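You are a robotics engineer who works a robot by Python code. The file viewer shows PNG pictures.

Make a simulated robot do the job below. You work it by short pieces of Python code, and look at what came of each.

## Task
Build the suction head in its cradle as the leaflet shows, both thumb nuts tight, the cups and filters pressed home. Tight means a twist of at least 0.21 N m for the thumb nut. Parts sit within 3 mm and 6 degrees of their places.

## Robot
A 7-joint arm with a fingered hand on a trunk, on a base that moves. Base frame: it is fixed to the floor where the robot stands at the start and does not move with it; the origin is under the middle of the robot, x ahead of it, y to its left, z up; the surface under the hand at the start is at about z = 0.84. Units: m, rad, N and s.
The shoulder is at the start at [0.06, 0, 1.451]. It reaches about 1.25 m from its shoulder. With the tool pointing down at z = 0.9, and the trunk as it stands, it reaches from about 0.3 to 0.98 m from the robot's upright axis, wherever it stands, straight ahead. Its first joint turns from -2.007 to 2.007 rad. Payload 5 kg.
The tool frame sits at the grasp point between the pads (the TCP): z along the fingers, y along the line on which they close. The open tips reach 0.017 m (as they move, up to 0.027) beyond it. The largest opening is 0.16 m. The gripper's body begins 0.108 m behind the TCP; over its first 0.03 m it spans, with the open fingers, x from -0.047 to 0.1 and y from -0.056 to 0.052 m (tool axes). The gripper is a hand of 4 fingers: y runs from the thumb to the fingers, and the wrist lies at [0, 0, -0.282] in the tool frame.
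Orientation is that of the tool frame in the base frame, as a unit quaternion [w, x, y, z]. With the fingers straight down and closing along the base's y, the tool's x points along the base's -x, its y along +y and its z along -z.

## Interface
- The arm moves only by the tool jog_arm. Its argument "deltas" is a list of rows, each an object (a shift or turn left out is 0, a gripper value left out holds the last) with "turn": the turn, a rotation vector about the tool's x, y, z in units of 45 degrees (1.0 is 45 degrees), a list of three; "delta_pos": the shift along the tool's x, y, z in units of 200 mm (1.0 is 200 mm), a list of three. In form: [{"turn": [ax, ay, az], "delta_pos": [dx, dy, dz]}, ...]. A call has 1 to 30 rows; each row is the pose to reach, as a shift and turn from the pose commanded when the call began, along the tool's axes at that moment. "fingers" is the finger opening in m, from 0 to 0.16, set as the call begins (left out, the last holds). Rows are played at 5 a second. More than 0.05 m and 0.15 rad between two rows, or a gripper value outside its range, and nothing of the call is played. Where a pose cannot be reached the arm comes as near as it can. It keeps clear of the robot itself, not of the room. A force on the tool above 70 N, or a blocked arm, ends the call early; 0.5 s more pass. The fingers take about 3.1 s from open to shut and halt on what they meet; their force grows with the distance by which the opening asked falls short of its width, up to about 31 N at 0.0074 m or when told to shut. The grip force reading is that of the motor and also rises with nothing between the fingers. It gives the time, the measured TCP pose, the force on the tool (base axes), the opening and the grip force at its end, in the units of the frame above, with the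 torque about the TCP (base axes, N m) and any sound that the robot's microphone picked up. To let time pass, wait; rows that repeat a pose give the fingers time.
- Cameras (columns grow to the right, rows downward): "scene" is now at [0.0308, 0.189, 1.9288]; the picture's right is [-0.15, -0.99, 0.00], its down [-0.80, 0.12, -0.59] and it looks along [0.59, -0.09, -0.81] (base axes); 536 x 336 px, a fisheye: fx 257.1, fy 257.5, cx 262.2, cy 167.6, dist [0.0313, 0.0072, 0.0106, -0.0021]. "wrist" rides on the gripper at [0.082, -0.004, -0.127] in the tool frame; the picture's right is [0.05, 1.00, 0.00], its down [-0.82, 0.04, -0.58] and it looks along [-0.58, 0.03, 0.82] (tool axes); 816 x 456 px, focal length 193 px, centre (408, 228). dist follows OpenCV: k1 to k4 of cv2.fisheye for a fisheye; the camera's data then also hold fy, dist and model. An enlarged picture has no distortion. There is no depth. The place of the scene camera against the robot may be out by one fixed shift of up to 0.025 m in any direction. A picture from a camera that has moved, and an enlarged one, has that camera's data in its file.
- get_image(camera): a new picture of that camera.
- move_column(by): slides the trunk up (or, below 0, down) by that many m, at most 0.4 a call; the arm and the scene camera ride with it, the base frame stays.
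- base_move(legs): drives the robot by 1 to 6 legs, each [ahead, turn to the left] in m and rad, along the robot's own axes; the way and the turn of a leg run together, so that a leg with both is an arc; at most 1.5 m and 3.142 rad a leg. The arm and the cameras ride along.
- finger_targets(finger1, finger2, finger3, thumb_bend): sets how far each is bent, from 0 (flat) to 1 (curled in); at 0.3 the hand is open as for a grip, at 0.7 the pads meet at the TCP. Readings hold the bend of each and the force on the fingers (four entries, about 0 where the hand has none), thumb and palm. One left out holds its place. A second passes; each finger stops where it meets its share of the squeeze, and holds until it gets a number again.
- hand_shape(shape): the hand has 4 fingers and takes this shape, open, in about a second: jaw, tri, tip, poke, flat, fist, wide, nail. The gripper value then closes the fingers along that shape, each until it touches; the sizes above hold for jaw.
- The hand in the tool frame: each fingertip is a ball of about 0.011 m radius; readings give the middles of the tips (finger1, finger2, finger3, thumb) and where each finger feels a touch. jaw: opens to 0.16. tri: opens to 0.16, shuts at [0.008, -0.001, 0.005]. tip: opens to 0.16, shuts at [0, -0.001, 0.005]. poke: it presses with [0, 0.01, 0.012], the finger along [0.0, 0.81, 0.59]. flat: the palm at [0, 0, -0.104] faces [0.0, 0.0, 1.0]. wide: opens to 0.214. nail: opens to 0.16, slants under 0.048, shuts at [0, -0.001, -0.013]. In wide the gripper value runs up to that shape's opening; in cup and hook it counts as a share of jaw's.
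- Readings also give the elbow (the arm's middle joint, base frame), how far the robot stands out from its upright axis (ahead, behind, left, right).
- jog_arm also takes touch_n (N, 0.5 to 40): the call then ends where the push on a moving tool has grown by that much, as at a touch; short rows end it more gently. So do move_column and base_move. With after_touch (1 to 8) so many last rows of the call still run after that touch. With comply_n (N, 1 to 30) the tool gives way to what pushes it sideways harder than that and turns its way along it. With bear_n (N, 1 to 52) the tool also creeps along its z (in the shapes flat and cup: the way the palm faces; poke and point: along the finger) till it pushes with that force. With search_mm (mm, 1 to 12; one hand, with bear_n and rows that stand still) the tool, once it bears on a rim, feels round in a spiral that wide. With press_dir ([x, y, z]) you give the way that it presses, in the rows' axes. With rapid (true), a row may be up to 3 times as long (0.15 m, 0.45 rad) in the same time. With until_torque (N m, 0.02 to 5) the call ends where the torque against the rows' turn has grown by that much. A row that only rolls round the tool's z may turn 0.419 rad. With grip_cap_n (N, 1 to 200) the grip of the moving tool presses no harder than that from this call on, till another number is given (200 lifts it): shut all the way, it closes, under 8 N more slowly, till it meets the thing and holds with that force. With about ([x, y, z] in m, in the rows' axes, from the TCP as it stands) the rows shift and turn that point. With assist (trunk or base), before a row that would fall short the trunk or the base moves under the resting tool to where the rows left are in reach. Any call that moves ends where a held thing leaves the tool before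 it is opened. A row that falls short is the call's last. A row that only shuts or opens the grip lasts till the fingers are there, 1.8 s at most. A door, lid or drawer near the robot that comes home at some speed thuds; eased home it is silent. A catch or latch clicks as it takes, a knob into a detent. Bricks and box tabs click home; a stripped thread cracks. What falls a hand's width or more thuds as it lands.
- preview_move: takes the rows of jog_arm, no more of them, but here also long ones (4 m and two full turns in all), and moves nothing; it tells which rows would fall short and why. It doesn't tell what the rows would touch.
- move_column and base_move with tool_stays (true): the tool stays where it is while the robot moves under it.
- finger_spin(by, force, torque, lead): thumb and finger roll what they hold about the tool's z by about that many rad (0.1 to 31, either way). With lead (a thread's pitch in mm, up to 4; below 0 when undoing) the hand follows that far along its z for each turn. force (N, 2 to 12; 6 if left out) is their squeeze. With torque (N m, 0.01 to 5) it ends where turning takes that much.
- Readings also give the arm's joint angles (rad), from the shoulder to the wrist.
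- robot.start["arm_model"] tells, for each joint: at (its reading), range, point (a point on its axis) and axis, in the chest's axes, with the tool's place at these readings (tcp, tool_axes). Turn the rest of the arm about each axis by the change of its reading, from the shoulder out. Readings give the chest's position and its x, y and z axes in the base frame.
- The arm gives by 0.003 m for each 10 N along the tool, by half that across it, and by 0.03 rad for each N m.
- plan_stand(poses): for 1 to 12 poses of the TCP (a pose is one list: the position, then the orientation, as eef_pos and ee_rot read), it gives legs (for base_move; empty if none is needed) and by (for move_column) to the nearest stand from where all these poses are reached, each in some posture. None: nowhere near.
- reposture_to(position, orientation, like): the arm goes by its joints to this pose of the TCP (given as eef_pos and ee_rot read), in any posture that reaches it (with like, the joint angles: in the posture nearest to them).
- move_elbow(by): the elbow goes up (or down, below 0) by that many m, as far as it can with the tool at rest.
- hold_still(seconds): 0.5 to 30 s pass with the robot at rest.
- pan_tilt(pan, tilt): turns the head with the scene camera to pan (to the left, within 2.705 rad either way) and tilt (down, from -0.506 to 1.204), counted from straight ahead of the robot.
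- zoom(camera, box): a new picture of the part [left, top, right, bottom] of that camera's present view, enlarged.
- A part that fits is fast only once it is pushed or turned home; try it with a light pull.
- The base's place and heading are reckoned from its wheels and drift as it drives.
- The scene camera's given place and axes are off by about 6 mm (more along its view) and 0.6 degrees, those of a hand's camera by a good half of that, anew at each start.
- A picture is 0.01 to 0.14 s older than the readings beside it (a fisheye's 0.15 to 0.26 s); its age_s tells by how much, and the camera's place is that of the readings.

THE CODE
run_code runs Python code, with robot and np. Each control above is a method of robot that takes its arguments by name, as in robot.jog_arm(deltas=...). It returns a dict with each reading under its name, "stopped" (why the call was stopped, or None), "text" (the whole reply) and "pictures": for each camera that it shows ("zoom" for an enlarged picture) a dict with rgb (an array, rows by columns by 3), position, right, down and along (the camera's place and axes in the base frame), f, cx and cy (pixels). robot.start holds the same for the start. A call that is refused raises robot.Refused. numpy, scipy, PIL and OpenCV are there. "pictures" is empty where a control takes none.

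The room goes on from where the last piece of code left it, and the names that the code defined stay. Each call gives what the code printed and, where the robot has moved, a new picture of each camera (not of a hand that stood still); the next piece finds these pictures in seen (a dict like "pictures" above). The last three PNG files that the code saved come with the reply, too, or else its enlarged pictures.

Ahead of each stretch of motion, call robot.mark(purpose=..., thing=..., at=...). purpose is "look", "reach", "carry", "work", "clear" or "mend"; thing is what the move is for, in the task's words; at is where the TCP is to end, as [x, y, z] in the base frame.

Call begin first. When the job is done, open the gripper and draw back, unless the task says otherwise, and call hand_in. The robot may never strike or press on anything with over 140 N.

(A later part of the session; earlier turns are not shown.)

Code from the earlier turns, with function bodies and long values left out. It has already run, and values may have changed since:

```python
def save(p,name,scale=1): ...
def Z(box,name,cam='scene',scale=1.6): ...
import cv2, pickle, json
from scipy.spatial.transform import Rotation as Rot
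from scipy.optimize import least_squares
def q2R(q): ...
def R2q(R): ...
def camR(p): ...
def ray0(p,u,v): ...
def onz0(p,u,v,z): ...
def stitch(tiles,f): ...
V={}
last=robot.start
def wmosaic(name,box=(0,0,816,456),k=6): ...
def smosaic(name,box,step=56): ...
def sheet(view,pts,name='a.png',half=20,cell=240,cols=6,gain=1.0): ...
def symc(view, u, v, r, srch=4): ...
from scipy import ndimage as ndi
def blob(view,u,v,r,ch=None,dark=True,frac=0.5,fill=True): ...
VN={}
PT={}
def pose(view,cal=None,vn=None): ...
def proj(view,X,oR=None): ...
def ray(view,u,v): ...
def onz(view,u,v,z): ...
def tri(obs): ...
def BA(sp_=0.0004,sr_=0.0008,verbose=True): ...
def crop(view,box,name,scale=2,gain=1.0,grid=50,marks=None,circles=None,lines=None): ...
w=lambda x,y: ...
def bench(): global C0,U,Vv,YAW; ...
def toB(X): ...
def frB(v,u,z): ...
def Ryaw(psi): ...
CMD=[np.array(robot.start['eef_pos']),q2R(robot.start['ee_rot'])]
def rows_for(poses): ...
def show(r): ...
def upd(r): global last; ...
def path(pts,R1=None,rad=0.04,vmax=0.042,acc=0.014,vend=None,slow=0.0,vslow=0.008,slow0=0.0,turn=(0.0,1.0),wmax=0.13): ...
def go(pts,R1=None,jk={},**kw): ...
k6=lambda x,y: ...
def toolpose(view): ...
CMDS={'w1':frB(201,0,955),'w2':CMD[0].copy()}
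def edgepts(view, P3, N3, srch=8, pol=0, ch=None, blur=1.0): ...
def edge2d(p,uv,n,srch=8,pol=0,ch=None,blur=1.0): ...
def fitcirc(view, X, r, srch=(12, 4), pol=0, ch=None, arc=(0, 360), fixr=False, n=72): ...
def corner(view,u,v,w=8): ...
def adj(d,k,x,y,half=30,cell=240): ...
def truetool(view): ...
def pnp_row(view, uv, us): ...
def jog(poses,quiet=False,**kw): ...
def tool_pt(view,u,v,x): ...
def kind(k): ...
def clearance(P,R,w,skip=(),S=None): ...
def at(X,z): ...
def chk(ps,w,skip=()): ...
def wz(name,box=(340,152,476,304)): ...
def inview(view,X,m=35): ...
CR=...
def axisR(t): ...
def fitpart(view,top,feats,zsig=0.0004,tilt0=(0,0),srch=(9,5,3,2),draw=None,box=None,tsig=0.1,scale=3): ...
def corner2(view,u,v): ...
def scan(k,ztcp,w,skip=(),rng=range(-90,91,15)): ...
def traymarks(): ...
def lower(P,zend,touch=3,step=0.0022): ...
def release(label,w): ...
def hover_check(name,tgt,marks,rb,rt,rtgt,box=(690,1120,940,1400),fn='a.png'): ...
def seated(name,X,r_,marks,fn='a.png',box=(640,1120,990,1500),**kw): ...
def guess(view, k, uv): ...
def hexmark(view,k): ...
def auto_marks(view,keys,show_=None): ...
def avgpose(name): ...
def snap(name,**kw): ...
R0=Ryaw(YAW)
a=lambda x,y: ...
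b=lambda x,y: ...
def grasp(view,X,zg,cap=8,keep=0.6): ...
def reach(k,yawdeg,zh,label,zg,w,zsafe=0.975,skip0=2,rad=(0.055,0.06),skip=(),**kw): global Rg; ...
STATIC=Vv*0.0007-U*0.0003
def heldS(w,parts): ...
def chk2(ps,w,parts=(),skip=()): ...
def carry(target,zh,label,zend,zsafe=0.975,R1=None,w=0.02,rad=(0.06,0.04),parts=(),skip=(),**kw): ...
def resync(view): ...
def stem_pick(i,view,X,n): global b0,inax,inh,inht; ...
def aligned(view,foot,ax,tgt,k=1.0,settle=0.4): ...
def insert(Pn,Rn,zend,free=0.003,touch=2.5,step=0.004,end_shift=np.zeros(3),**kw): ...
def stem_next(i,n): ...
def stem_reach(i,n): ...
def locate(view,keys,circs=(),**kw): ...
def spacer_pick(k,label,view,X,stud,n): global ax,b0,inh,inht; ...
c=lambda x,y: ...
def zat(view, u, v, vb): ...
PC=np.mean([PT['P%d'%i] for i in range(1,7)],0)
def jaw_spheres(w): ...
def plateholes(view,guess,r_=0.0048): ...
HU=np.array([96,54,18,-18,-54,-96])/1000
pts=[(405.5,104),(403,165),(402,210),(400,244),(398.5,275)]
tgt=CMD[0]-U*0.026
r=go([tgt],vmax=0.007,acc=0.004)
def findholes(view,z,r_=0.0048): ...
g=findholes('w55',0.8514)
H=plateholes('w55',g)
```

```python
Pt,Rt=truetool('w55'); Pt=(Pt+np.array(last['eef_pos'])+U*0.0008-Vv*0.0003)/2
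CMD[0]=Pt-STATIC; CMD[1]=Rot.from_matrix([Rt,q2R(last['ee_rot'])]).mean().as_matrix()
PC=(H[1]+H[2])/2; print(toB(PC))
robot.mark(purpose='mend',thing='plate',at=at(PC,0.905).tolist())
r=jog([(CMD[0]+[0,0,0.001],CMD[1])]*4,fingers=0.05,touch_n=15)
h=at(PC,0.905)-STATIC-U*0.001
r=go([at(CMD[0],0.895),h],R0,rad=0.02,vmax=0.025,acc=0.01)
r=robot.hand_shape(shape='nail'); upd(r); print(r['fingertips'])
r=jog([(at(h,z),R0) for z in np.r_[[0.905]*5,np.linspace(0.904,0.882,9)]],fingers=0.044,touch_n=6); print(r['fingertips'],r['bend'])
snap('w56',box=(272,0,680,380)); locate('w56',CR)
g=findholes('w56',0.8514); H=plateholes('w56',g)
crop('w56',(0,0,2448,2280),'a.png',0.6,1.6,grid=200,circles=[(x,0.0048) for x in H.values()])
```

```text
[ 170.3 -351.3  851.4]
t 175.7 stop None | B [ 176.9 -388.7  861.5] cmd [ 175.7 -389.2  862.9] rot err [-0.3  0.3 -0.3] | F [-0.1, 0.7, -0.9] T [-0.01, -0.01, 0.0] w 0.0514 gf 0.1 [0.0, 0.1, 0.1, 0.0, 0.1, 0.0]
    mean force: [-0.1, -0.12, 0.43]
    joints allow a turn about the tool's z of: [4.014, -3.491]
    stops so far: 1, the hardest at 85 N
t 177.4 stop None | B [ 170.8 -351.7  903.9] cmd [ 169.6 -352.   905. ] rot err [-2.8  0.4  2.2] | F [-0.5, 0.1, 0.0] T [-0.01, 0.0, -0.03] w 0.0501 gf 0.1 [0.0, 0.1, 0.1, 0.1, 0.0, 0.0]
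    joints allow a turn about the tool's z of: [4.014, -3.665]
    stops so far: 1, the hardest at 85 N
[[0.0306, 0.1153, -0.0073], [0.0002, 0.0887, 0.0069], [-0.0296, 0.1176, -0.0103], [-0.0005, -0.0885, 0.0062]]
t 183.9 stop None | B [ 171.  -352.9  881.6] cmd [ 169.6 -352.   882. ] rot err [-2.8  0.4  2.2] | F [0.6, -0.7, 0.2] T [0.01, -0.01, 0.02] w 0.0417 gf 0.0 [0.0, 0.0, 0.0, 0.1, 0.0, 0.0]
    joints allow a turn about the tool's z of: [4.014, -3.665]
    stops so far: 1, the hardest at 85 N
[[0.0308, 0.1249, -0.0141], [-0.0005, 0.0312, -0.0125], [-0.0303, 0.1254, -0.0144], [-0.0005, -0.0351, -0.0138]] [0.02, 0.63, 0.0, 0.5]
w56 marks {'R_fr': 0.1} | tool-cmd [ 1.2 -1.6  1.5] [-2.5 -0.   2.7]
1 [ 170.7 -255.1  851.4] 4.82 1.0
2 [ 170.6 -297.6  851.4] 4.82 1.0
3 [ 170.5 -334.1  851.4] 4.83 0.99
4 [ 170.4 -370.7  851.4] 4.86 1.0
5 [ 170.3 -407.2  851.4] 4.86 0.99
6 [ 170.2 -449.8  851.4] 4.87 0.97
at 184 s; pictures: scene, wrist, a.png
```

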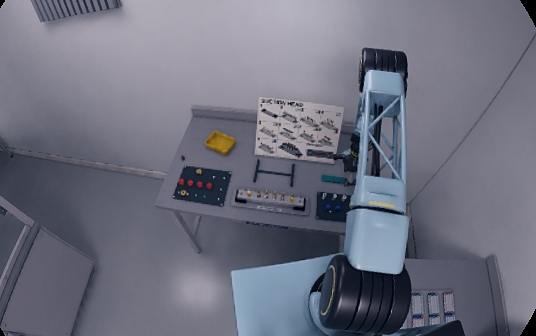

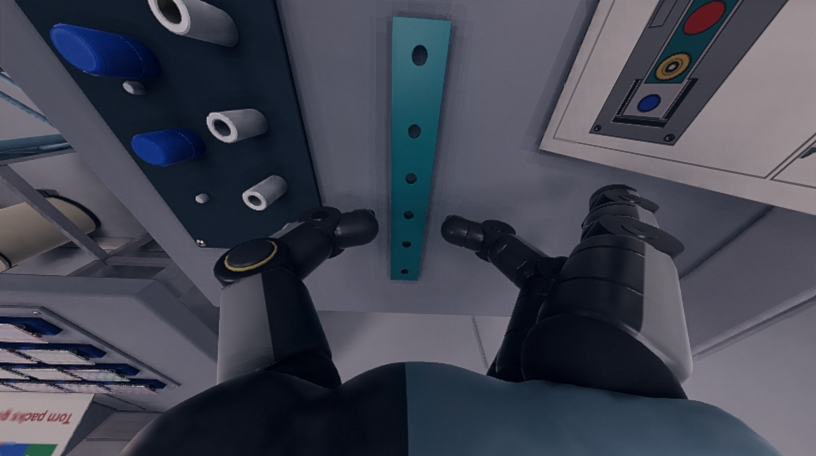

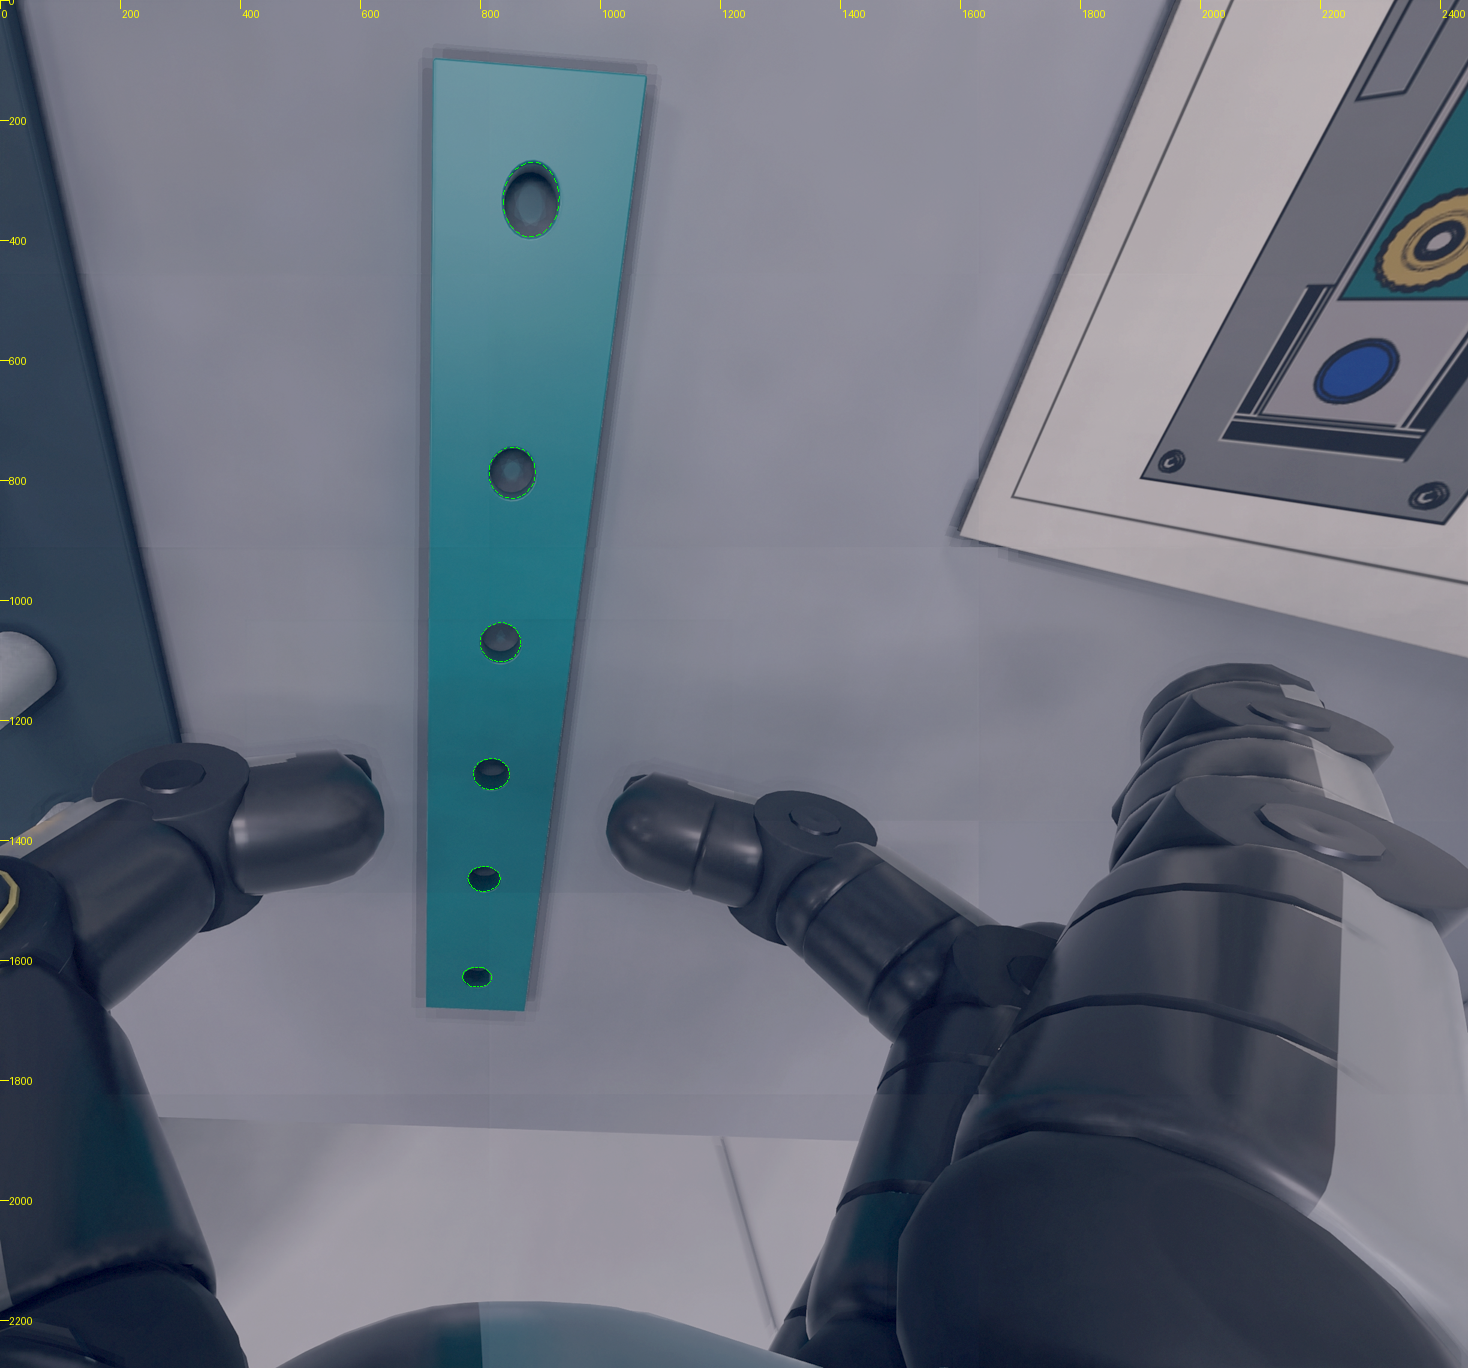

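```python
def platefit(view,uv,idx,z=None,marks=None):
    """plate pose from its holes; with z given the plate lies flat and the view is refined too"""
    def mk(x,idx): 
        d=Rot.from_rotvec(np.array([0,0,x[3]])+Vv*x[4]).apply(U); return x[:3]+np.outer(HU[idx],d)
    c0=onz(view,*np.mean(uv,0),z or CMDS[view][2]+0.005)-U*HU[idx].mean()
    if z is None:
        s=least_squares(lambda x:(proj(view,mk(x,idx))-uv).ravel(),np.r_[c0,0,0],x_scale=1e-3); x=s.x
    else:
        mk_=marks or {}
        def f(y):
            oR=pose(view,None,y[3:]); x=np.r_[y[:2],z,y[2],0]
            return np.r_[((proj(view,mk(x,idx),oR)-uv)/0.4).ravel(),y[3:6]/0.0007,y[6:]/0.0015,np.ravel([(proj(view,PT[k],oR)-v)/0.5 for k,v in mk_.items()])]
        s=least_squares(f,np.r_[c0[:2],0,VN.get(view,np.zeros(6))],x_scale=1e-3); VN[view]=s.x[3:]; x=np.r_[s.x[:2],z,s.x[2],0]
    print('plate',toB(x[:3]),'yaw, pitch mrad',np.round(x[3:]*1000,1),'res',np.round(np.abs(proj(view,mk(x,idx))-uv).max(),2)); return x
uv=np.array([proj('w56',H[i]) for i in range(6)])
x=platefit('w56',uv,np.arange(6),0.8514,auto_marks('w56',['R_fr']))
Pt,Rt=truetool('w56'); print(toB(Pt-CMDS['w56']+C0),Rt.T@(x[:3]-Pt),toB(onz('w56',1600,893,0.8465)))
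off=(Pt-CMDS['w56'])*0.8+STATIC*0.2
P=x[:3]-R0@np.array([0,-0.0018,0])-off; Rp=Rot.from_rotvec([0,0,x[3]-0.002]).as_matrix()@R0; print(toB(P))
r=jog([(at(P,z),Rp) for z in(0.879,0.874,0.869,0.864,0.859,0.854,0.850,0.847,0.845,0.8435,0.842,0.8405,0.839,0.8375)],touch_n=3); print(r['fingertips'])
snap('w57',box=(272,76,680,380)); locate('w57',CR)
crop('w57',(0,300,2448,1500),'a.png',0.65,1.7,grid=200)
```

```text
plate [ 169.3 -353.1  851.4] yaw, pitch mrad [-2.2  0. ] res 0.34
[ 0.1 -3.3 -0.7] [ 0.0023 -0.0003  0.0299] [ 268.9 -306.6  846.5]
[ 170.9 -350.3  851.9]
t 187.3 stop stopped in row 14: the force on the tool changed by as much as was asked; the commanded pose now lies on the row's line, as far along as the tool got | B [ 171.5 -349.8  838.6] cmd [ 170.9 -350.3  838.6] rot err [-2.8  0.4  6.4] | F [-0.9, -0.9, 0.2] T [-0.01, -0.03, -0.03] w 0.0418 gf 0.0 [0.0, 0.8, 0.0, 0.0, 0.1, 0.0]
    touch: [-, [0.0009, 0.0252, -0.0008], -, -]
    joints allow a turn about the tool's z of: [4.014, -3.665]
    stops so far: 1, the hardest at 85 N
    stopped in row 14: the force on the tool changed by as much as was asked; the commanded pose now lies on the row's line, as far along as the tool got
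[[0.0308, 0.1249, -0.0141], [-0.0005, 0.0312, -0.0125], [-0.0303, 0.1254, -0.0144], [-0.0005, -0.0351, -0.0138]]
w57 marks {'R_fr': 0.0} | tool-cmd [0.8 0.9 0.9] [-3.   0.1  6.4]
at 187 s; pictures: scene, wrist, a.png
```

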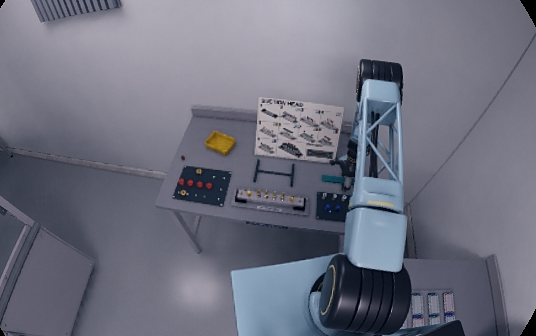

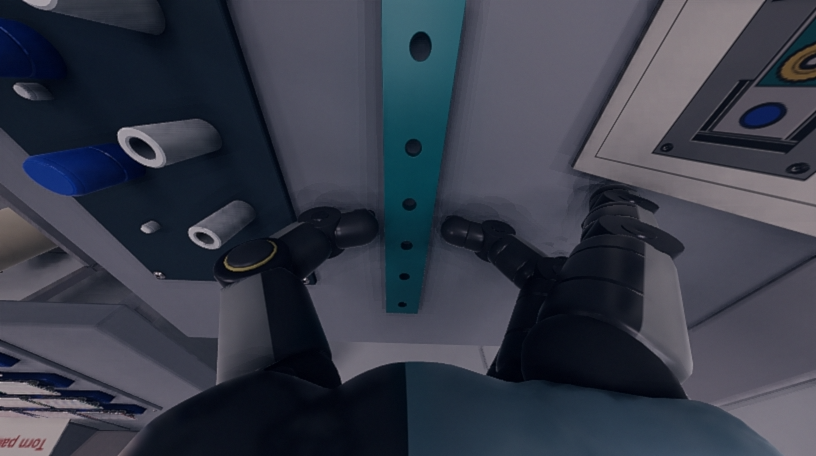

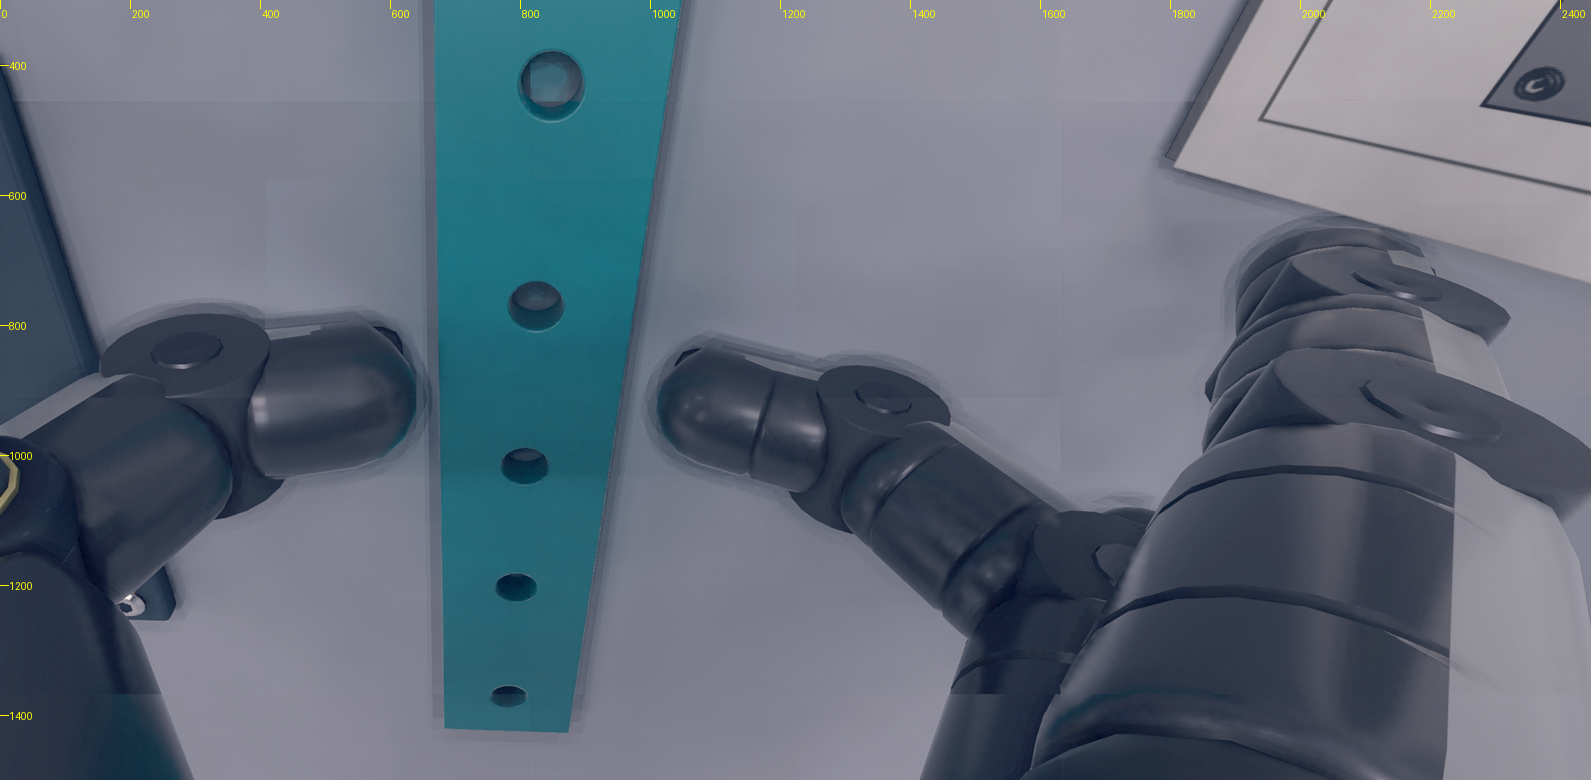

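```python
def holes_uv(view,z):
    g=findholes(view,z); out=[]
    for X in g:
        Y,rr,q=fitcirc(view,X,0.0048,srch=(8,4,3),ch=(-1,1,0),pol=1)
        if q>0.6: out.append(proj(view,Y))
    return np.array(sorted(out,key=lambda p:p[1]))
uv=holes_uv('w57',0.8514); print(uv)
x=platefit('w57',uv,np.arange(6)[-len(uv):],0.8514)
Pt,Rt=truetool('w57'); d=Rt.T@(x[:3]-Pt); print(d)
assert abs(d[0])<0.003 and abs(d[1]+0.002)<0.003
robot.mark(purpose='reach',thing='plate',at=CMD[0].tolist())
r=jog([(CMD[0],CMD[1])]*8,fingers=0.0,grip_cap_n=7,bear_n=3); print(r['fingertips'])
snap('w58')
crop('w58',(0,700,1632,1900),'a.png',0.9,1.7,grid=200)
```

```text
[[ 848.4094  431.8226]
 [ 824.8043  771.0934]
 [ 807.7256 1017.4844]
 [ 794.5139 1203.9254]
 [ 782.832  1371.6545]]
plate [ 170.3 -349.2  851.4] yaw, pitch mrad [-2.9  0. ] res 0.26
[ 0.0001 -0.0017 -0.0122]
t 190.1 stop None | B [ 173.2 -349.7  842. ] cmd [ 170.9 -350.3  842. ] rot err [ -7.4 -20.3  -0.8] | F [2.5, -0.1, 5.4] T [-0.18, -0.66, 0.06] w 0.0251 gf 6.9 [3.8, 5.3, 2.3, 0.0, 5.5, 0.0]
    mean force: [2.08, -0.34, 4.83]
    touch: [[0.0305, 0.1111, 0.0048], [-0.0004, 0.0154, -0.0018], [-0.03, 0.1135, 0.0039], [-0.0006, -0.0189, -0.0016]]
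    joints allow a turn about the tool's z of: [4.014, -3.665]
    stops so far: 1, the hardest at 85 N
[[0.0306, 0.1108, -0.0038], [0.0004, 0.0225, -0.0125], [-0.0302, 0.113, -0.0045], [0.0003, -0.0273, -0.0144]]
at 190 s; pictures: scene, wrist, a.png
```

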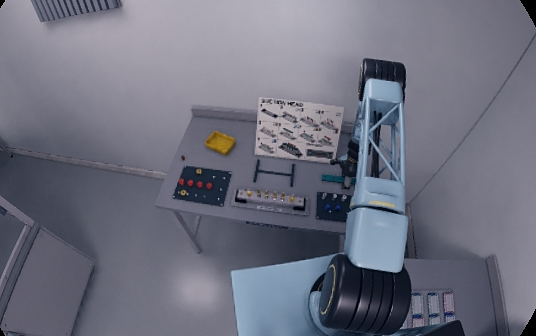

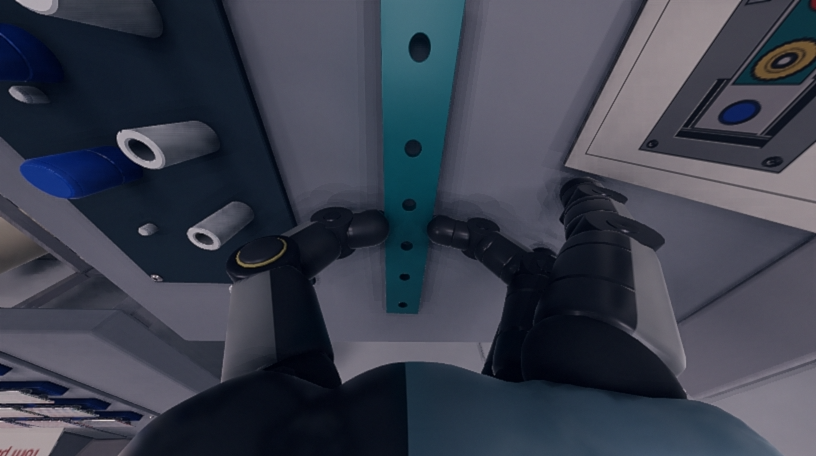

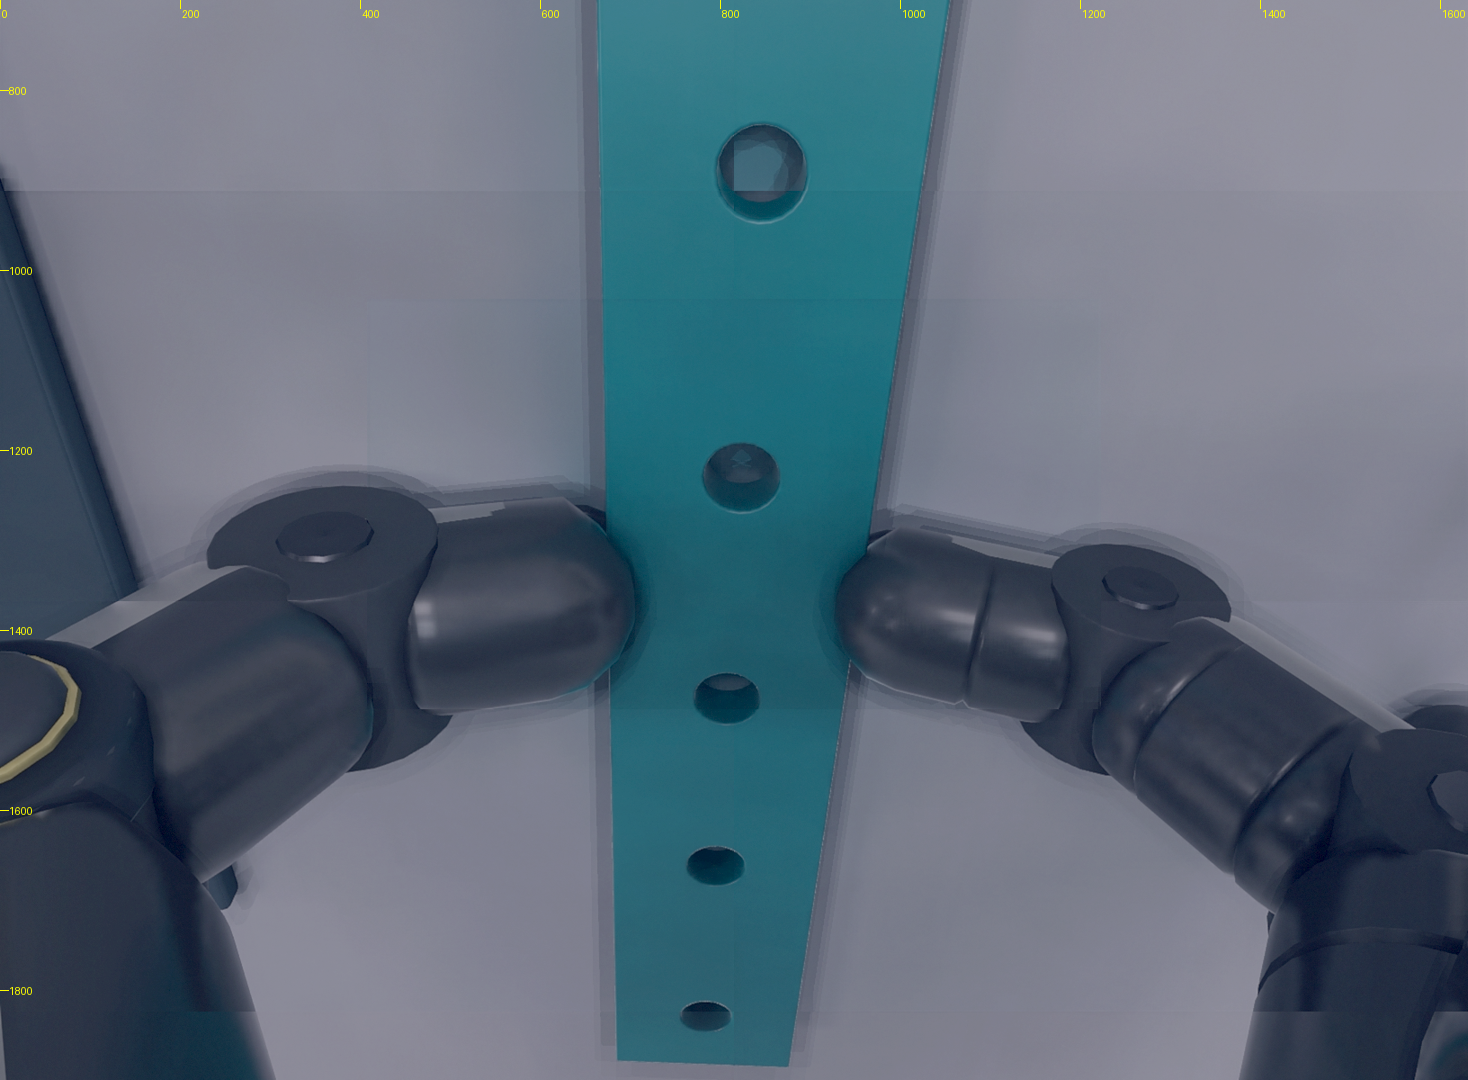

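```python
robot.mark(purpose='carry',thing='plate',at=frB(0,0,908).tolist())
P=CMD[0].copy(); R=CMD[1]
r=jog([(P+[0,0,d],R) for d in(0.003,0.008,0.015,0.022,0.027,0.030,0.030,0.030)]); print(r['fingertips'])
snap('w59'); locate('w59',CR)
Pt,Rt=truetool('w59'); uv=holes_uv('w59',Pt[2]+0.010); print(uv)
x=platefit('w59',uv,np.arange(6)[-len(uv):]); print(Rt.T@(x[:3]-Pt),toB(Pt-CMDS['w59']+C0))
crop('w59',(0,0,1632,2100),'a.png',0.6,1.7,grid=200)
```

```text
t 191.8 stop None | B [ 170.5 -349.8  869.4] cmd [ 170.9 -350.3  872. ] rot err [ 2.8 -0.4 -3.6] | F [0.4, 0.4, -0.6] T [0.01, 0.0, 0.0] w 0.0251 gf 6.7 [0.0, 5.4, 0.0, 0.0, 5.5, 0.1]
    mean force: [-0.08, -0.36, -0.4]
    touch: [-, [-0.0003, 0.0154, -0.0023], -, [0.0002, -0.0194, -0.0013]]
    joints allow a turn about the tool's z of: [4.014, -3.665]
    stops so far: 1, the hardest at 85 N
[[0.0306, 0.0952, 0.0059], [0.0004, 0.0225, -0.0125], [-0.0302, 0.1079, -0.0022], [0.0003, -0.0273, -0.0144]]
w59 marks {'R_fr': 0.0} | tool-cmd [ 1.1 -0.3 -2.1] [ 1.7  0.3 -2.3]
[[ 886.4133  288.2333]
 [ 846.1914  881.3011]
 [ 824.0352 1230.2569]
 [ 808.1453 1476.1447]
 [ 796.0229 1661.9605]
 [ 784.6847 1829.3685]]
plate [ 170.3 -350.7  881.9] yaw, pitch mrad [-8.6 -6.2] res 5.75
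[ 0.     -0.0016 -0.012 ] [ 1.1 -0.3 -2.1]
at 192 s; pictures: scene, wrist, a.png
```

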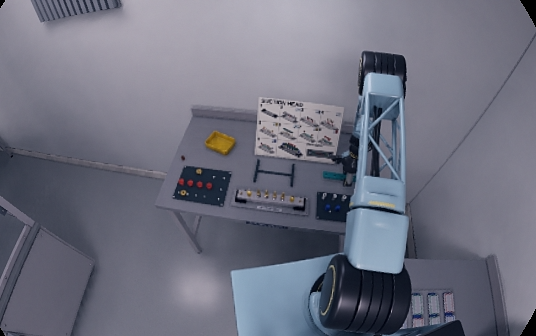

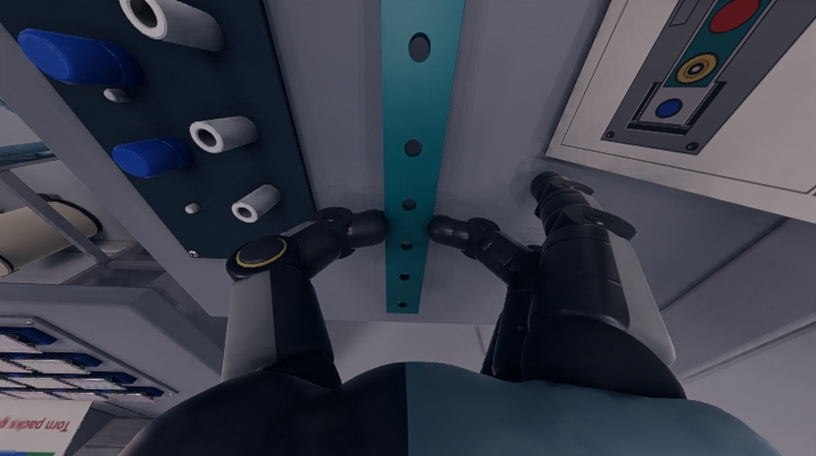

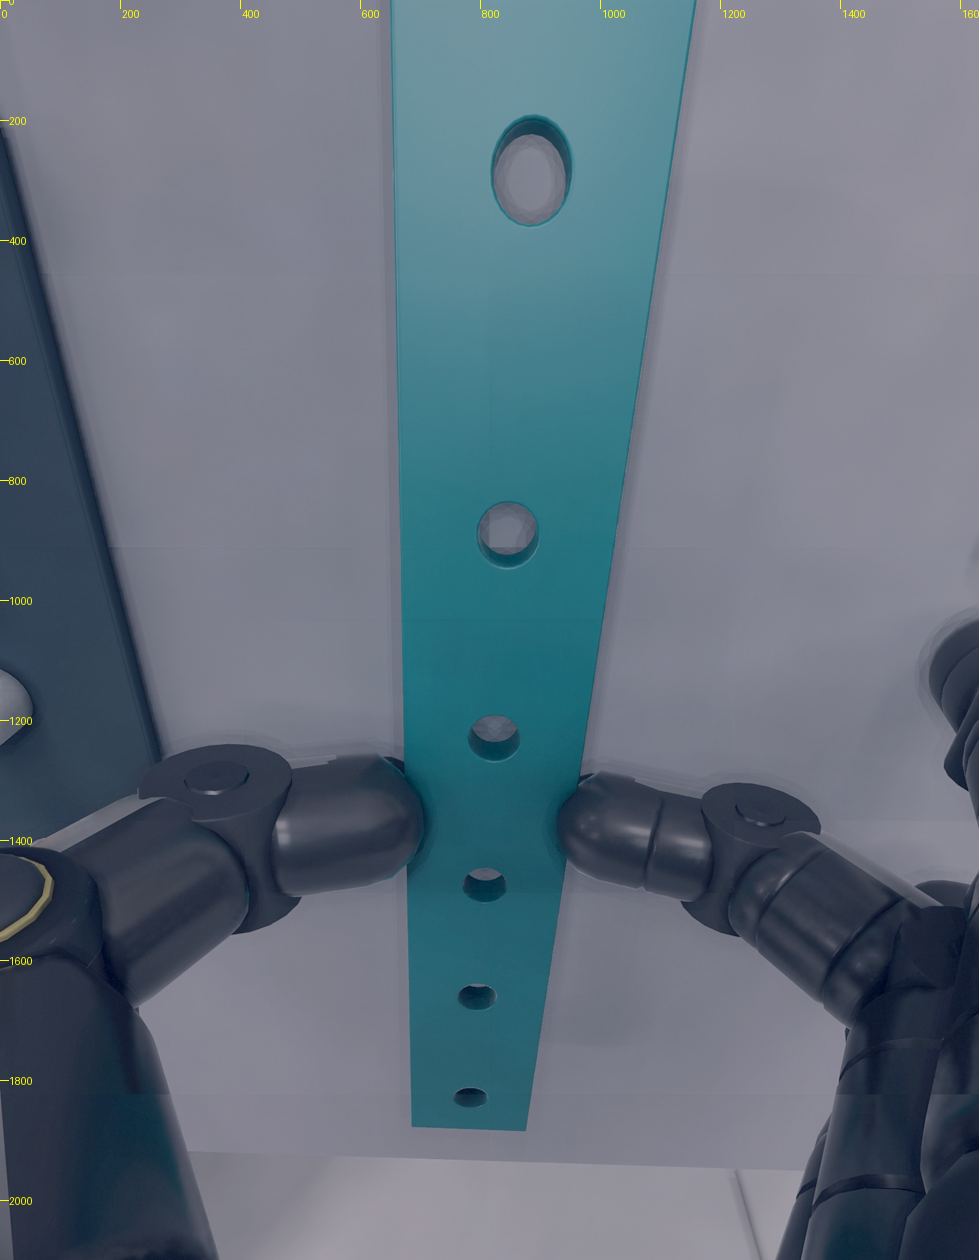

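```python
resync('w59')
def plateR(x): return Rot.from_rotvec(x[3:6]).as_matrix()@np.array([Vv,U,[0,0,1.]]).T
def plate6(view,x0,srch=(8,4,3),draw=None):
    x=np.array(x0,float); F=[]
    a=np.radians(np.arange(0,360,8.)); 
    for h in HU: F.append((np.c_[0.0048*np.cos(a),h+0.0048*np.sin(a),0*a],np.c_[np.cos(a),np.sin(a),0*a]))
    us=np.r_[np.arange(-0.108,-0.02,0.002),np.arange(0.02,0.1,0.002)]
    for s in(1,-1): F.append((np.c_[0*us+s*0.017,us,0*us],np.tile([s,0,0],(len(us),1))))
    vs=np.arange(-0.014,0.0141,0.001); F.append((np.c_[vs,0*vs-0.112,0*vs],np.tile([0,-1,0],(len(vs),1))))
    W=lambda x,P:x[:3]+P@plateR(x).T
    for s in srch:
        E=[]
        for P,N in F:
            uv=proj(view,W(x,P)); t=np.gradient(uv,axis=0); n=np.c_[t[:,1],-t[:,0]]; n/=np.linalg.norm(n,axis=1)[:,None]
            e,n,g=edge2d(V[view],uv,n,s); ok=(uv[:,1]>10)&(uv[:,1]<2150); E.append((P[ok],e[ok],n[ok]))
        sol=least_squares(lambda x:np.r_[np.concatenate([((proj(view,W(x,P))-e)*n).sum(1)/0.7 for P,e,n in E]),(x[3:6]-x0[3:6])/0.03],x,loss='cauchy',x_scale=[1e-3]*3+[0.01]*3); x=sol.x
    print('plate',toB(x[:3]),'turn about (away,left,up) mrad',np.round([x[3:6]@Vv*1000,x[3:6]@U*1000,x[5]*1000],1),'inliers %.2f'%np.mean(np.abs(sol.fun)<1.5))
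    if draw: crop(view,(500,100,1200,2100),draw,0.7,1.5,grid=200,lines=[W(x,P)[i:i+2] for P,N in F for i in range(0,len(P)-1,2)])
    return x
xp=plate6('w59',np.r_[x[:3],Vv*x[4]+np.array([0,0,x[3]])],draw='a.png')
Pt,Rt=truetool('w59'); PIN=Rt.T@(xp[:3]-Pt); RIN=Rt.T@plateR(xp); print(PIN)
TIP={}
for p in('p1','p2','p3','p4'):
    ob={}
    for vw in('w35','w36','w39','w40','w43','w44','w45'):
        X0=at(PT[p],0.9403)
        if inview(vw,X0,60) and 300<proj(vw,X0)[1]<1150 and not(p=='p4' and vw in('w35','w36','w39','w40')) and not(p=='p3' and vw in('w35','w36')):
            Y,rr,q=fitcirc(vw,X0,0.0039,srch=(12,6,3),arc=(180,360)); Y,rr,q=fitcirc(vw,Y,0.0025,srch=(4,2)); 
            if q>0.7: ob[vw]=tuple(proj(vw,Y))
    if len(ob)>1: TIP[p],e=tri(ob); print(p,toB(TIP[p]),list(ob),e)
    elif ob: print(p,toB(onz(*[(k,*v) for k,v in ob.items()][0],0.9403)))
```

```text
resync z -2.3
plate [ 170.3 -351.1  881.9] turn about (away,left,up) mrad [ 2.1 10.4 -8.9] inliers 0.73
[-0.0005 -0.0016 -0.012 ]
p1 [ -0.7  57.2 971.9] ['w35', 'w36'] [np.float64(0.09), np.float64(0.09)]
p2 [  0.6  19.5 941.6] ['w35', 'w36', 'w39', 'w40'] [np.float64(0.08), np.float64(0.18), np.float64(0.6), np.float64(0.37)]
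p3 [  0.4 -17.1 940.7] ['w39', 'w40', 'w43', 'w44', 'w45'] [np.float64(0.18), np.float64(0.07), np.float64(0.23), np.float64(0.18), np.float64(0.15)]
p4 [ -0.  -53.  941.9] ['w43', 'w44', 'w45'] [np.float64(0.26), np.float64(0.1), np.float64(0.16)]
at 192 s; pictures: a.png
```

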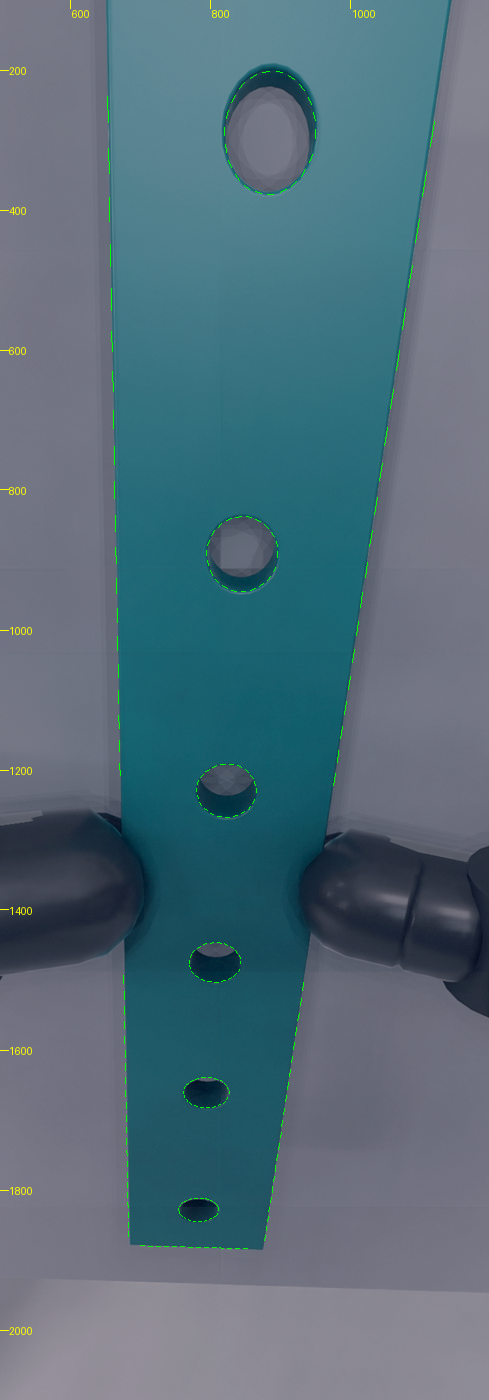

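```python
BC=frB(0.5,0.5,0); RB=np.array([Vv,U,[0,0,1.]]).T
Rw=Rot.from_matrix(RB@RIN.T@R0.T).as_rotvec(); print('wanted turn',Rw*1000)
Rh=Rot.from_rotvec(Rw).as_matrix()@R0
h=at(BC,0.9525)-Rh@PIN-STATIC; print(toB(h))
ps=path([at(CMD[0],0.957),at(h,0.957),h],Rh,rad=[0.055,0.012],vmax=0.03,acc=0.006); print(len(ps))
robot.mark(purpose='carry',thing='plate',at=at(h,0.908).tolist())
r=jog(ps); print(r['fingertips'])
snap('w60'); locate('w60',CR)
Pt,Rt=truetool('w60'); xp=plate6('w60',np.r_[Pt+Rt@PIN,Rot.from_matrix(Rt@RIN@RB.T).as_rotvec()],draw='a.png'); print(Rt.T@(xp[:3]-Pt))
Z([232,172,312,222],'b.png',scale=2)
```

```text
wanted turn [-3.2295 -9.0394  2.4378]
[  1.5   1.3 940.5]
20
t 196.3 stop None | B [  1.4   1.8 939.1] cmd [  1.5   1.3 940.5] rot err [-1.2 -1.7 -0.2] | F [-0.2, 0.2, -0.5] T [0.01, -0.01, 0.0] w 0.025 gf 6.7 [0.0, 5.4, 0.1, 0.1, 5.3, 0.0]
    touch: [-, [0.0003, 0.0163, -0.0021], -, [-0.0006, -0.0179, -0.0029]]
    joints allow a turn about the tool's z of: [3.84, -4.538]
    stops so far: 1, the hardest at 85 N
[[0.0306, 0.0952, 0.0059], [0.0004, 0.0225, -0.0125], [-0.0302, 0.1079, -0.0022], [0.0003, -0.0273, -0.0144]]
w60 marks {'lab_nl': 0.2, 'lab_fl': 0.2, 'lab_nr': 5.4, 'lab_fr': 28.9, 'C_nr': 0.2, 'C_fr': 0.0, 'R_nl': 0.0, 'R_fl': 0.1, 'R_nr': 0.2, 'R_fr': 0.1} | tool-cmd [0.1 1.6 0.2] [-0.7 -3.  -1.3]
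plate [ -0.1   2.6 953. ] turn about (away,left,up) mrad [  3.1 -11.7  -0.2] inliers 0.78
[-0.0002 -0.0016 -0.0123]
at 196 s; pictures: scene, wrist, a.png, b.png
```

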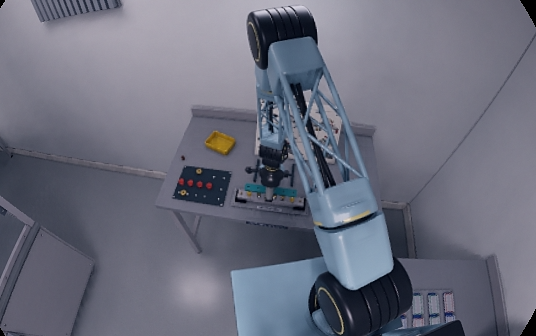

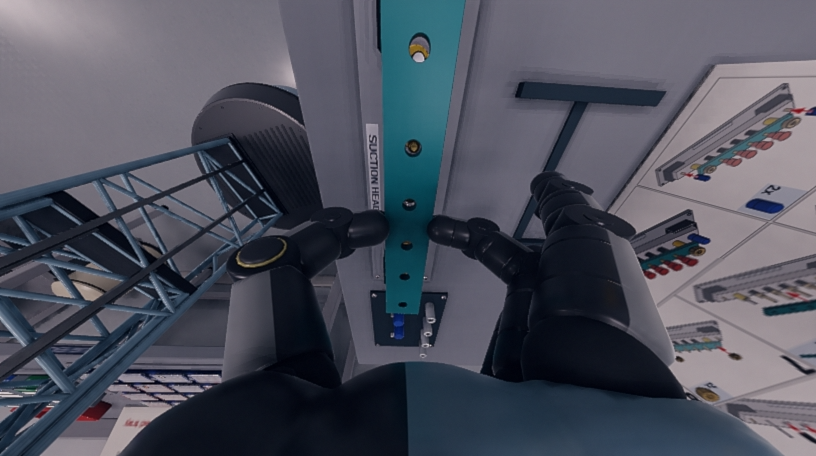

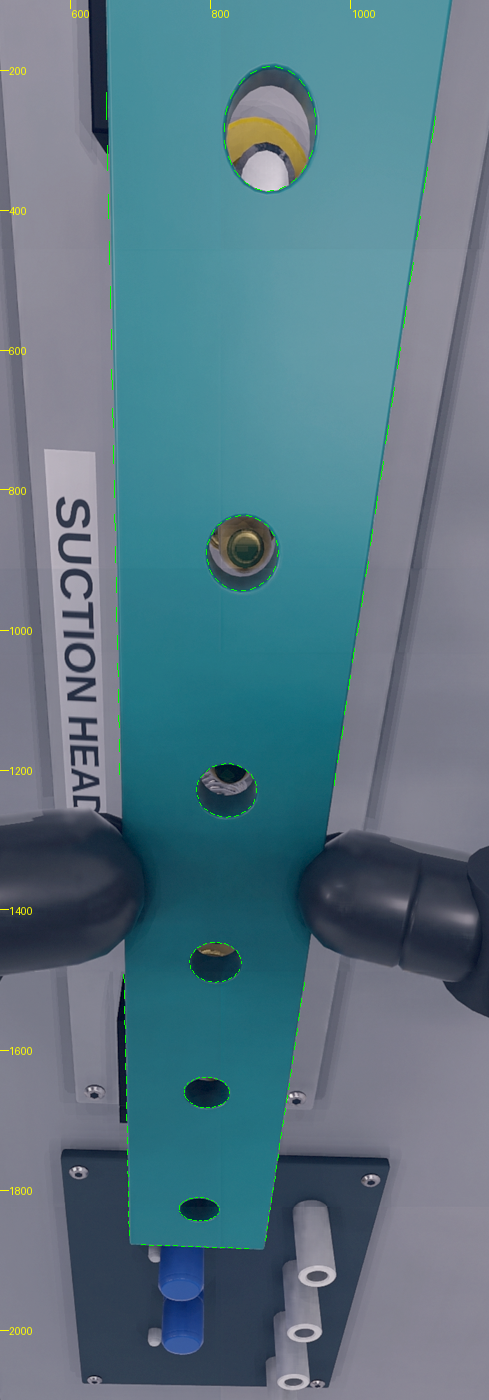

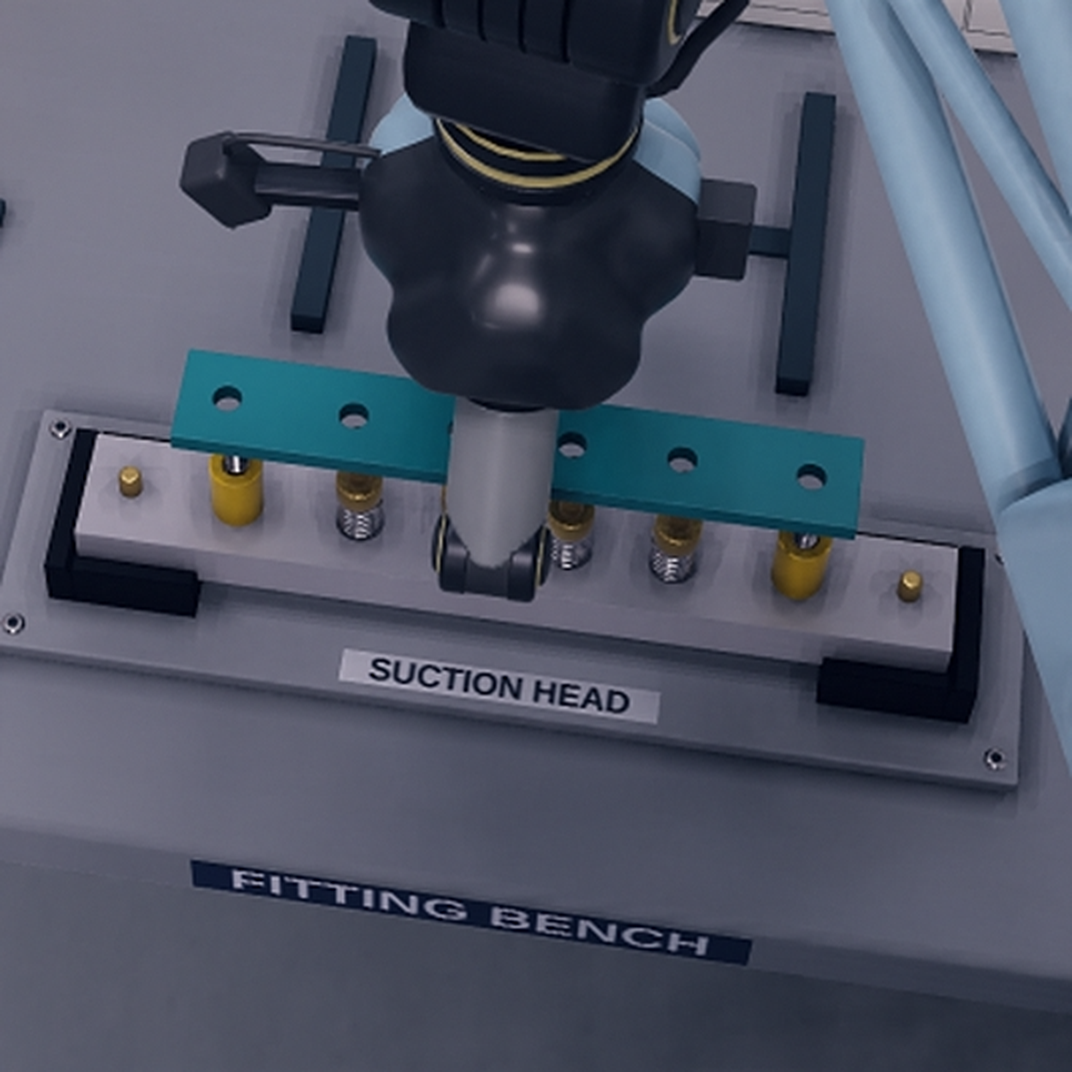

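```python
d=at(BC-xp[:3],0); P=CMD[0]+d; Rh=Rot.from_rotvec(U*0.006-Vv*0.001).as_matrix()@CMD[1]
r=jog([(CMD[0]+d*0.6-[0,0,0.001],Rh),(P-[0,0,0.003],Rh),(P-[0,0,0.0035],Rh)])
snap('w61'); locate('w61',CR)
Pt,Rt=truetool('w61'); xp=plate6('w61',np.r_[Pt+Rt@PIN,Rot.from_matrix(Rt@RIN@RB.T).as_rotvec()]); print(Rt.T@(xp[:3]-Pt))
crop('w61',(700,150,1050,1300),'a.png',1.2,1.5,grid=100,circles=[(PT['studL'],0.003),(at(PT['p1'],0.941),0.0026),(at(PT['p2'],0.941),0.0026)])
```

```text
t 197.2 stop None | B [  2.9  -0.3 935.9] cmd [  2.1  -0.9 937. ] rot err [ 0.4 -1.  -0.2] | F [-0.4, -0.7, -1.1] T [-0.03, 0.02, -0.02] w 0.025 gf 7.2 [0.1, 5.3, 0.1, 0.1, 5.3, 0.1]
    touch: [-, [0.0002, 0.0164, -0.0023], -, [0.0001, -0.0184, -0.0023]]
    joints allow a turn about the tool's z of: [3.84, -4.538]
    stops so far: 1, the hardest at 85 N
w61 marks {'lab_nl': 0.4, 'lab_fl': 0.1, 'lab_nr': 7.5, 'lab_fr': 27.1, 'C_nr': 0.1, 'C_fr': 0.1, 'R_nl': 0.1, 'R_fl': 0.1, 'R_nr': 0.0, 'R_fr': 0.1} | tool-cmd [ 0.5  1.  -0.1] [ 0.7  0.2 -1.8]
plate [  1.   -0.3 948.9] turn about (away,left,up) mrad [ 0.7 -0.9 -1.3] inliers 0.87
[-0.0004 -0.0015 -0.012 ]
at 197 s; pictures: scene, wrist, a.png
```

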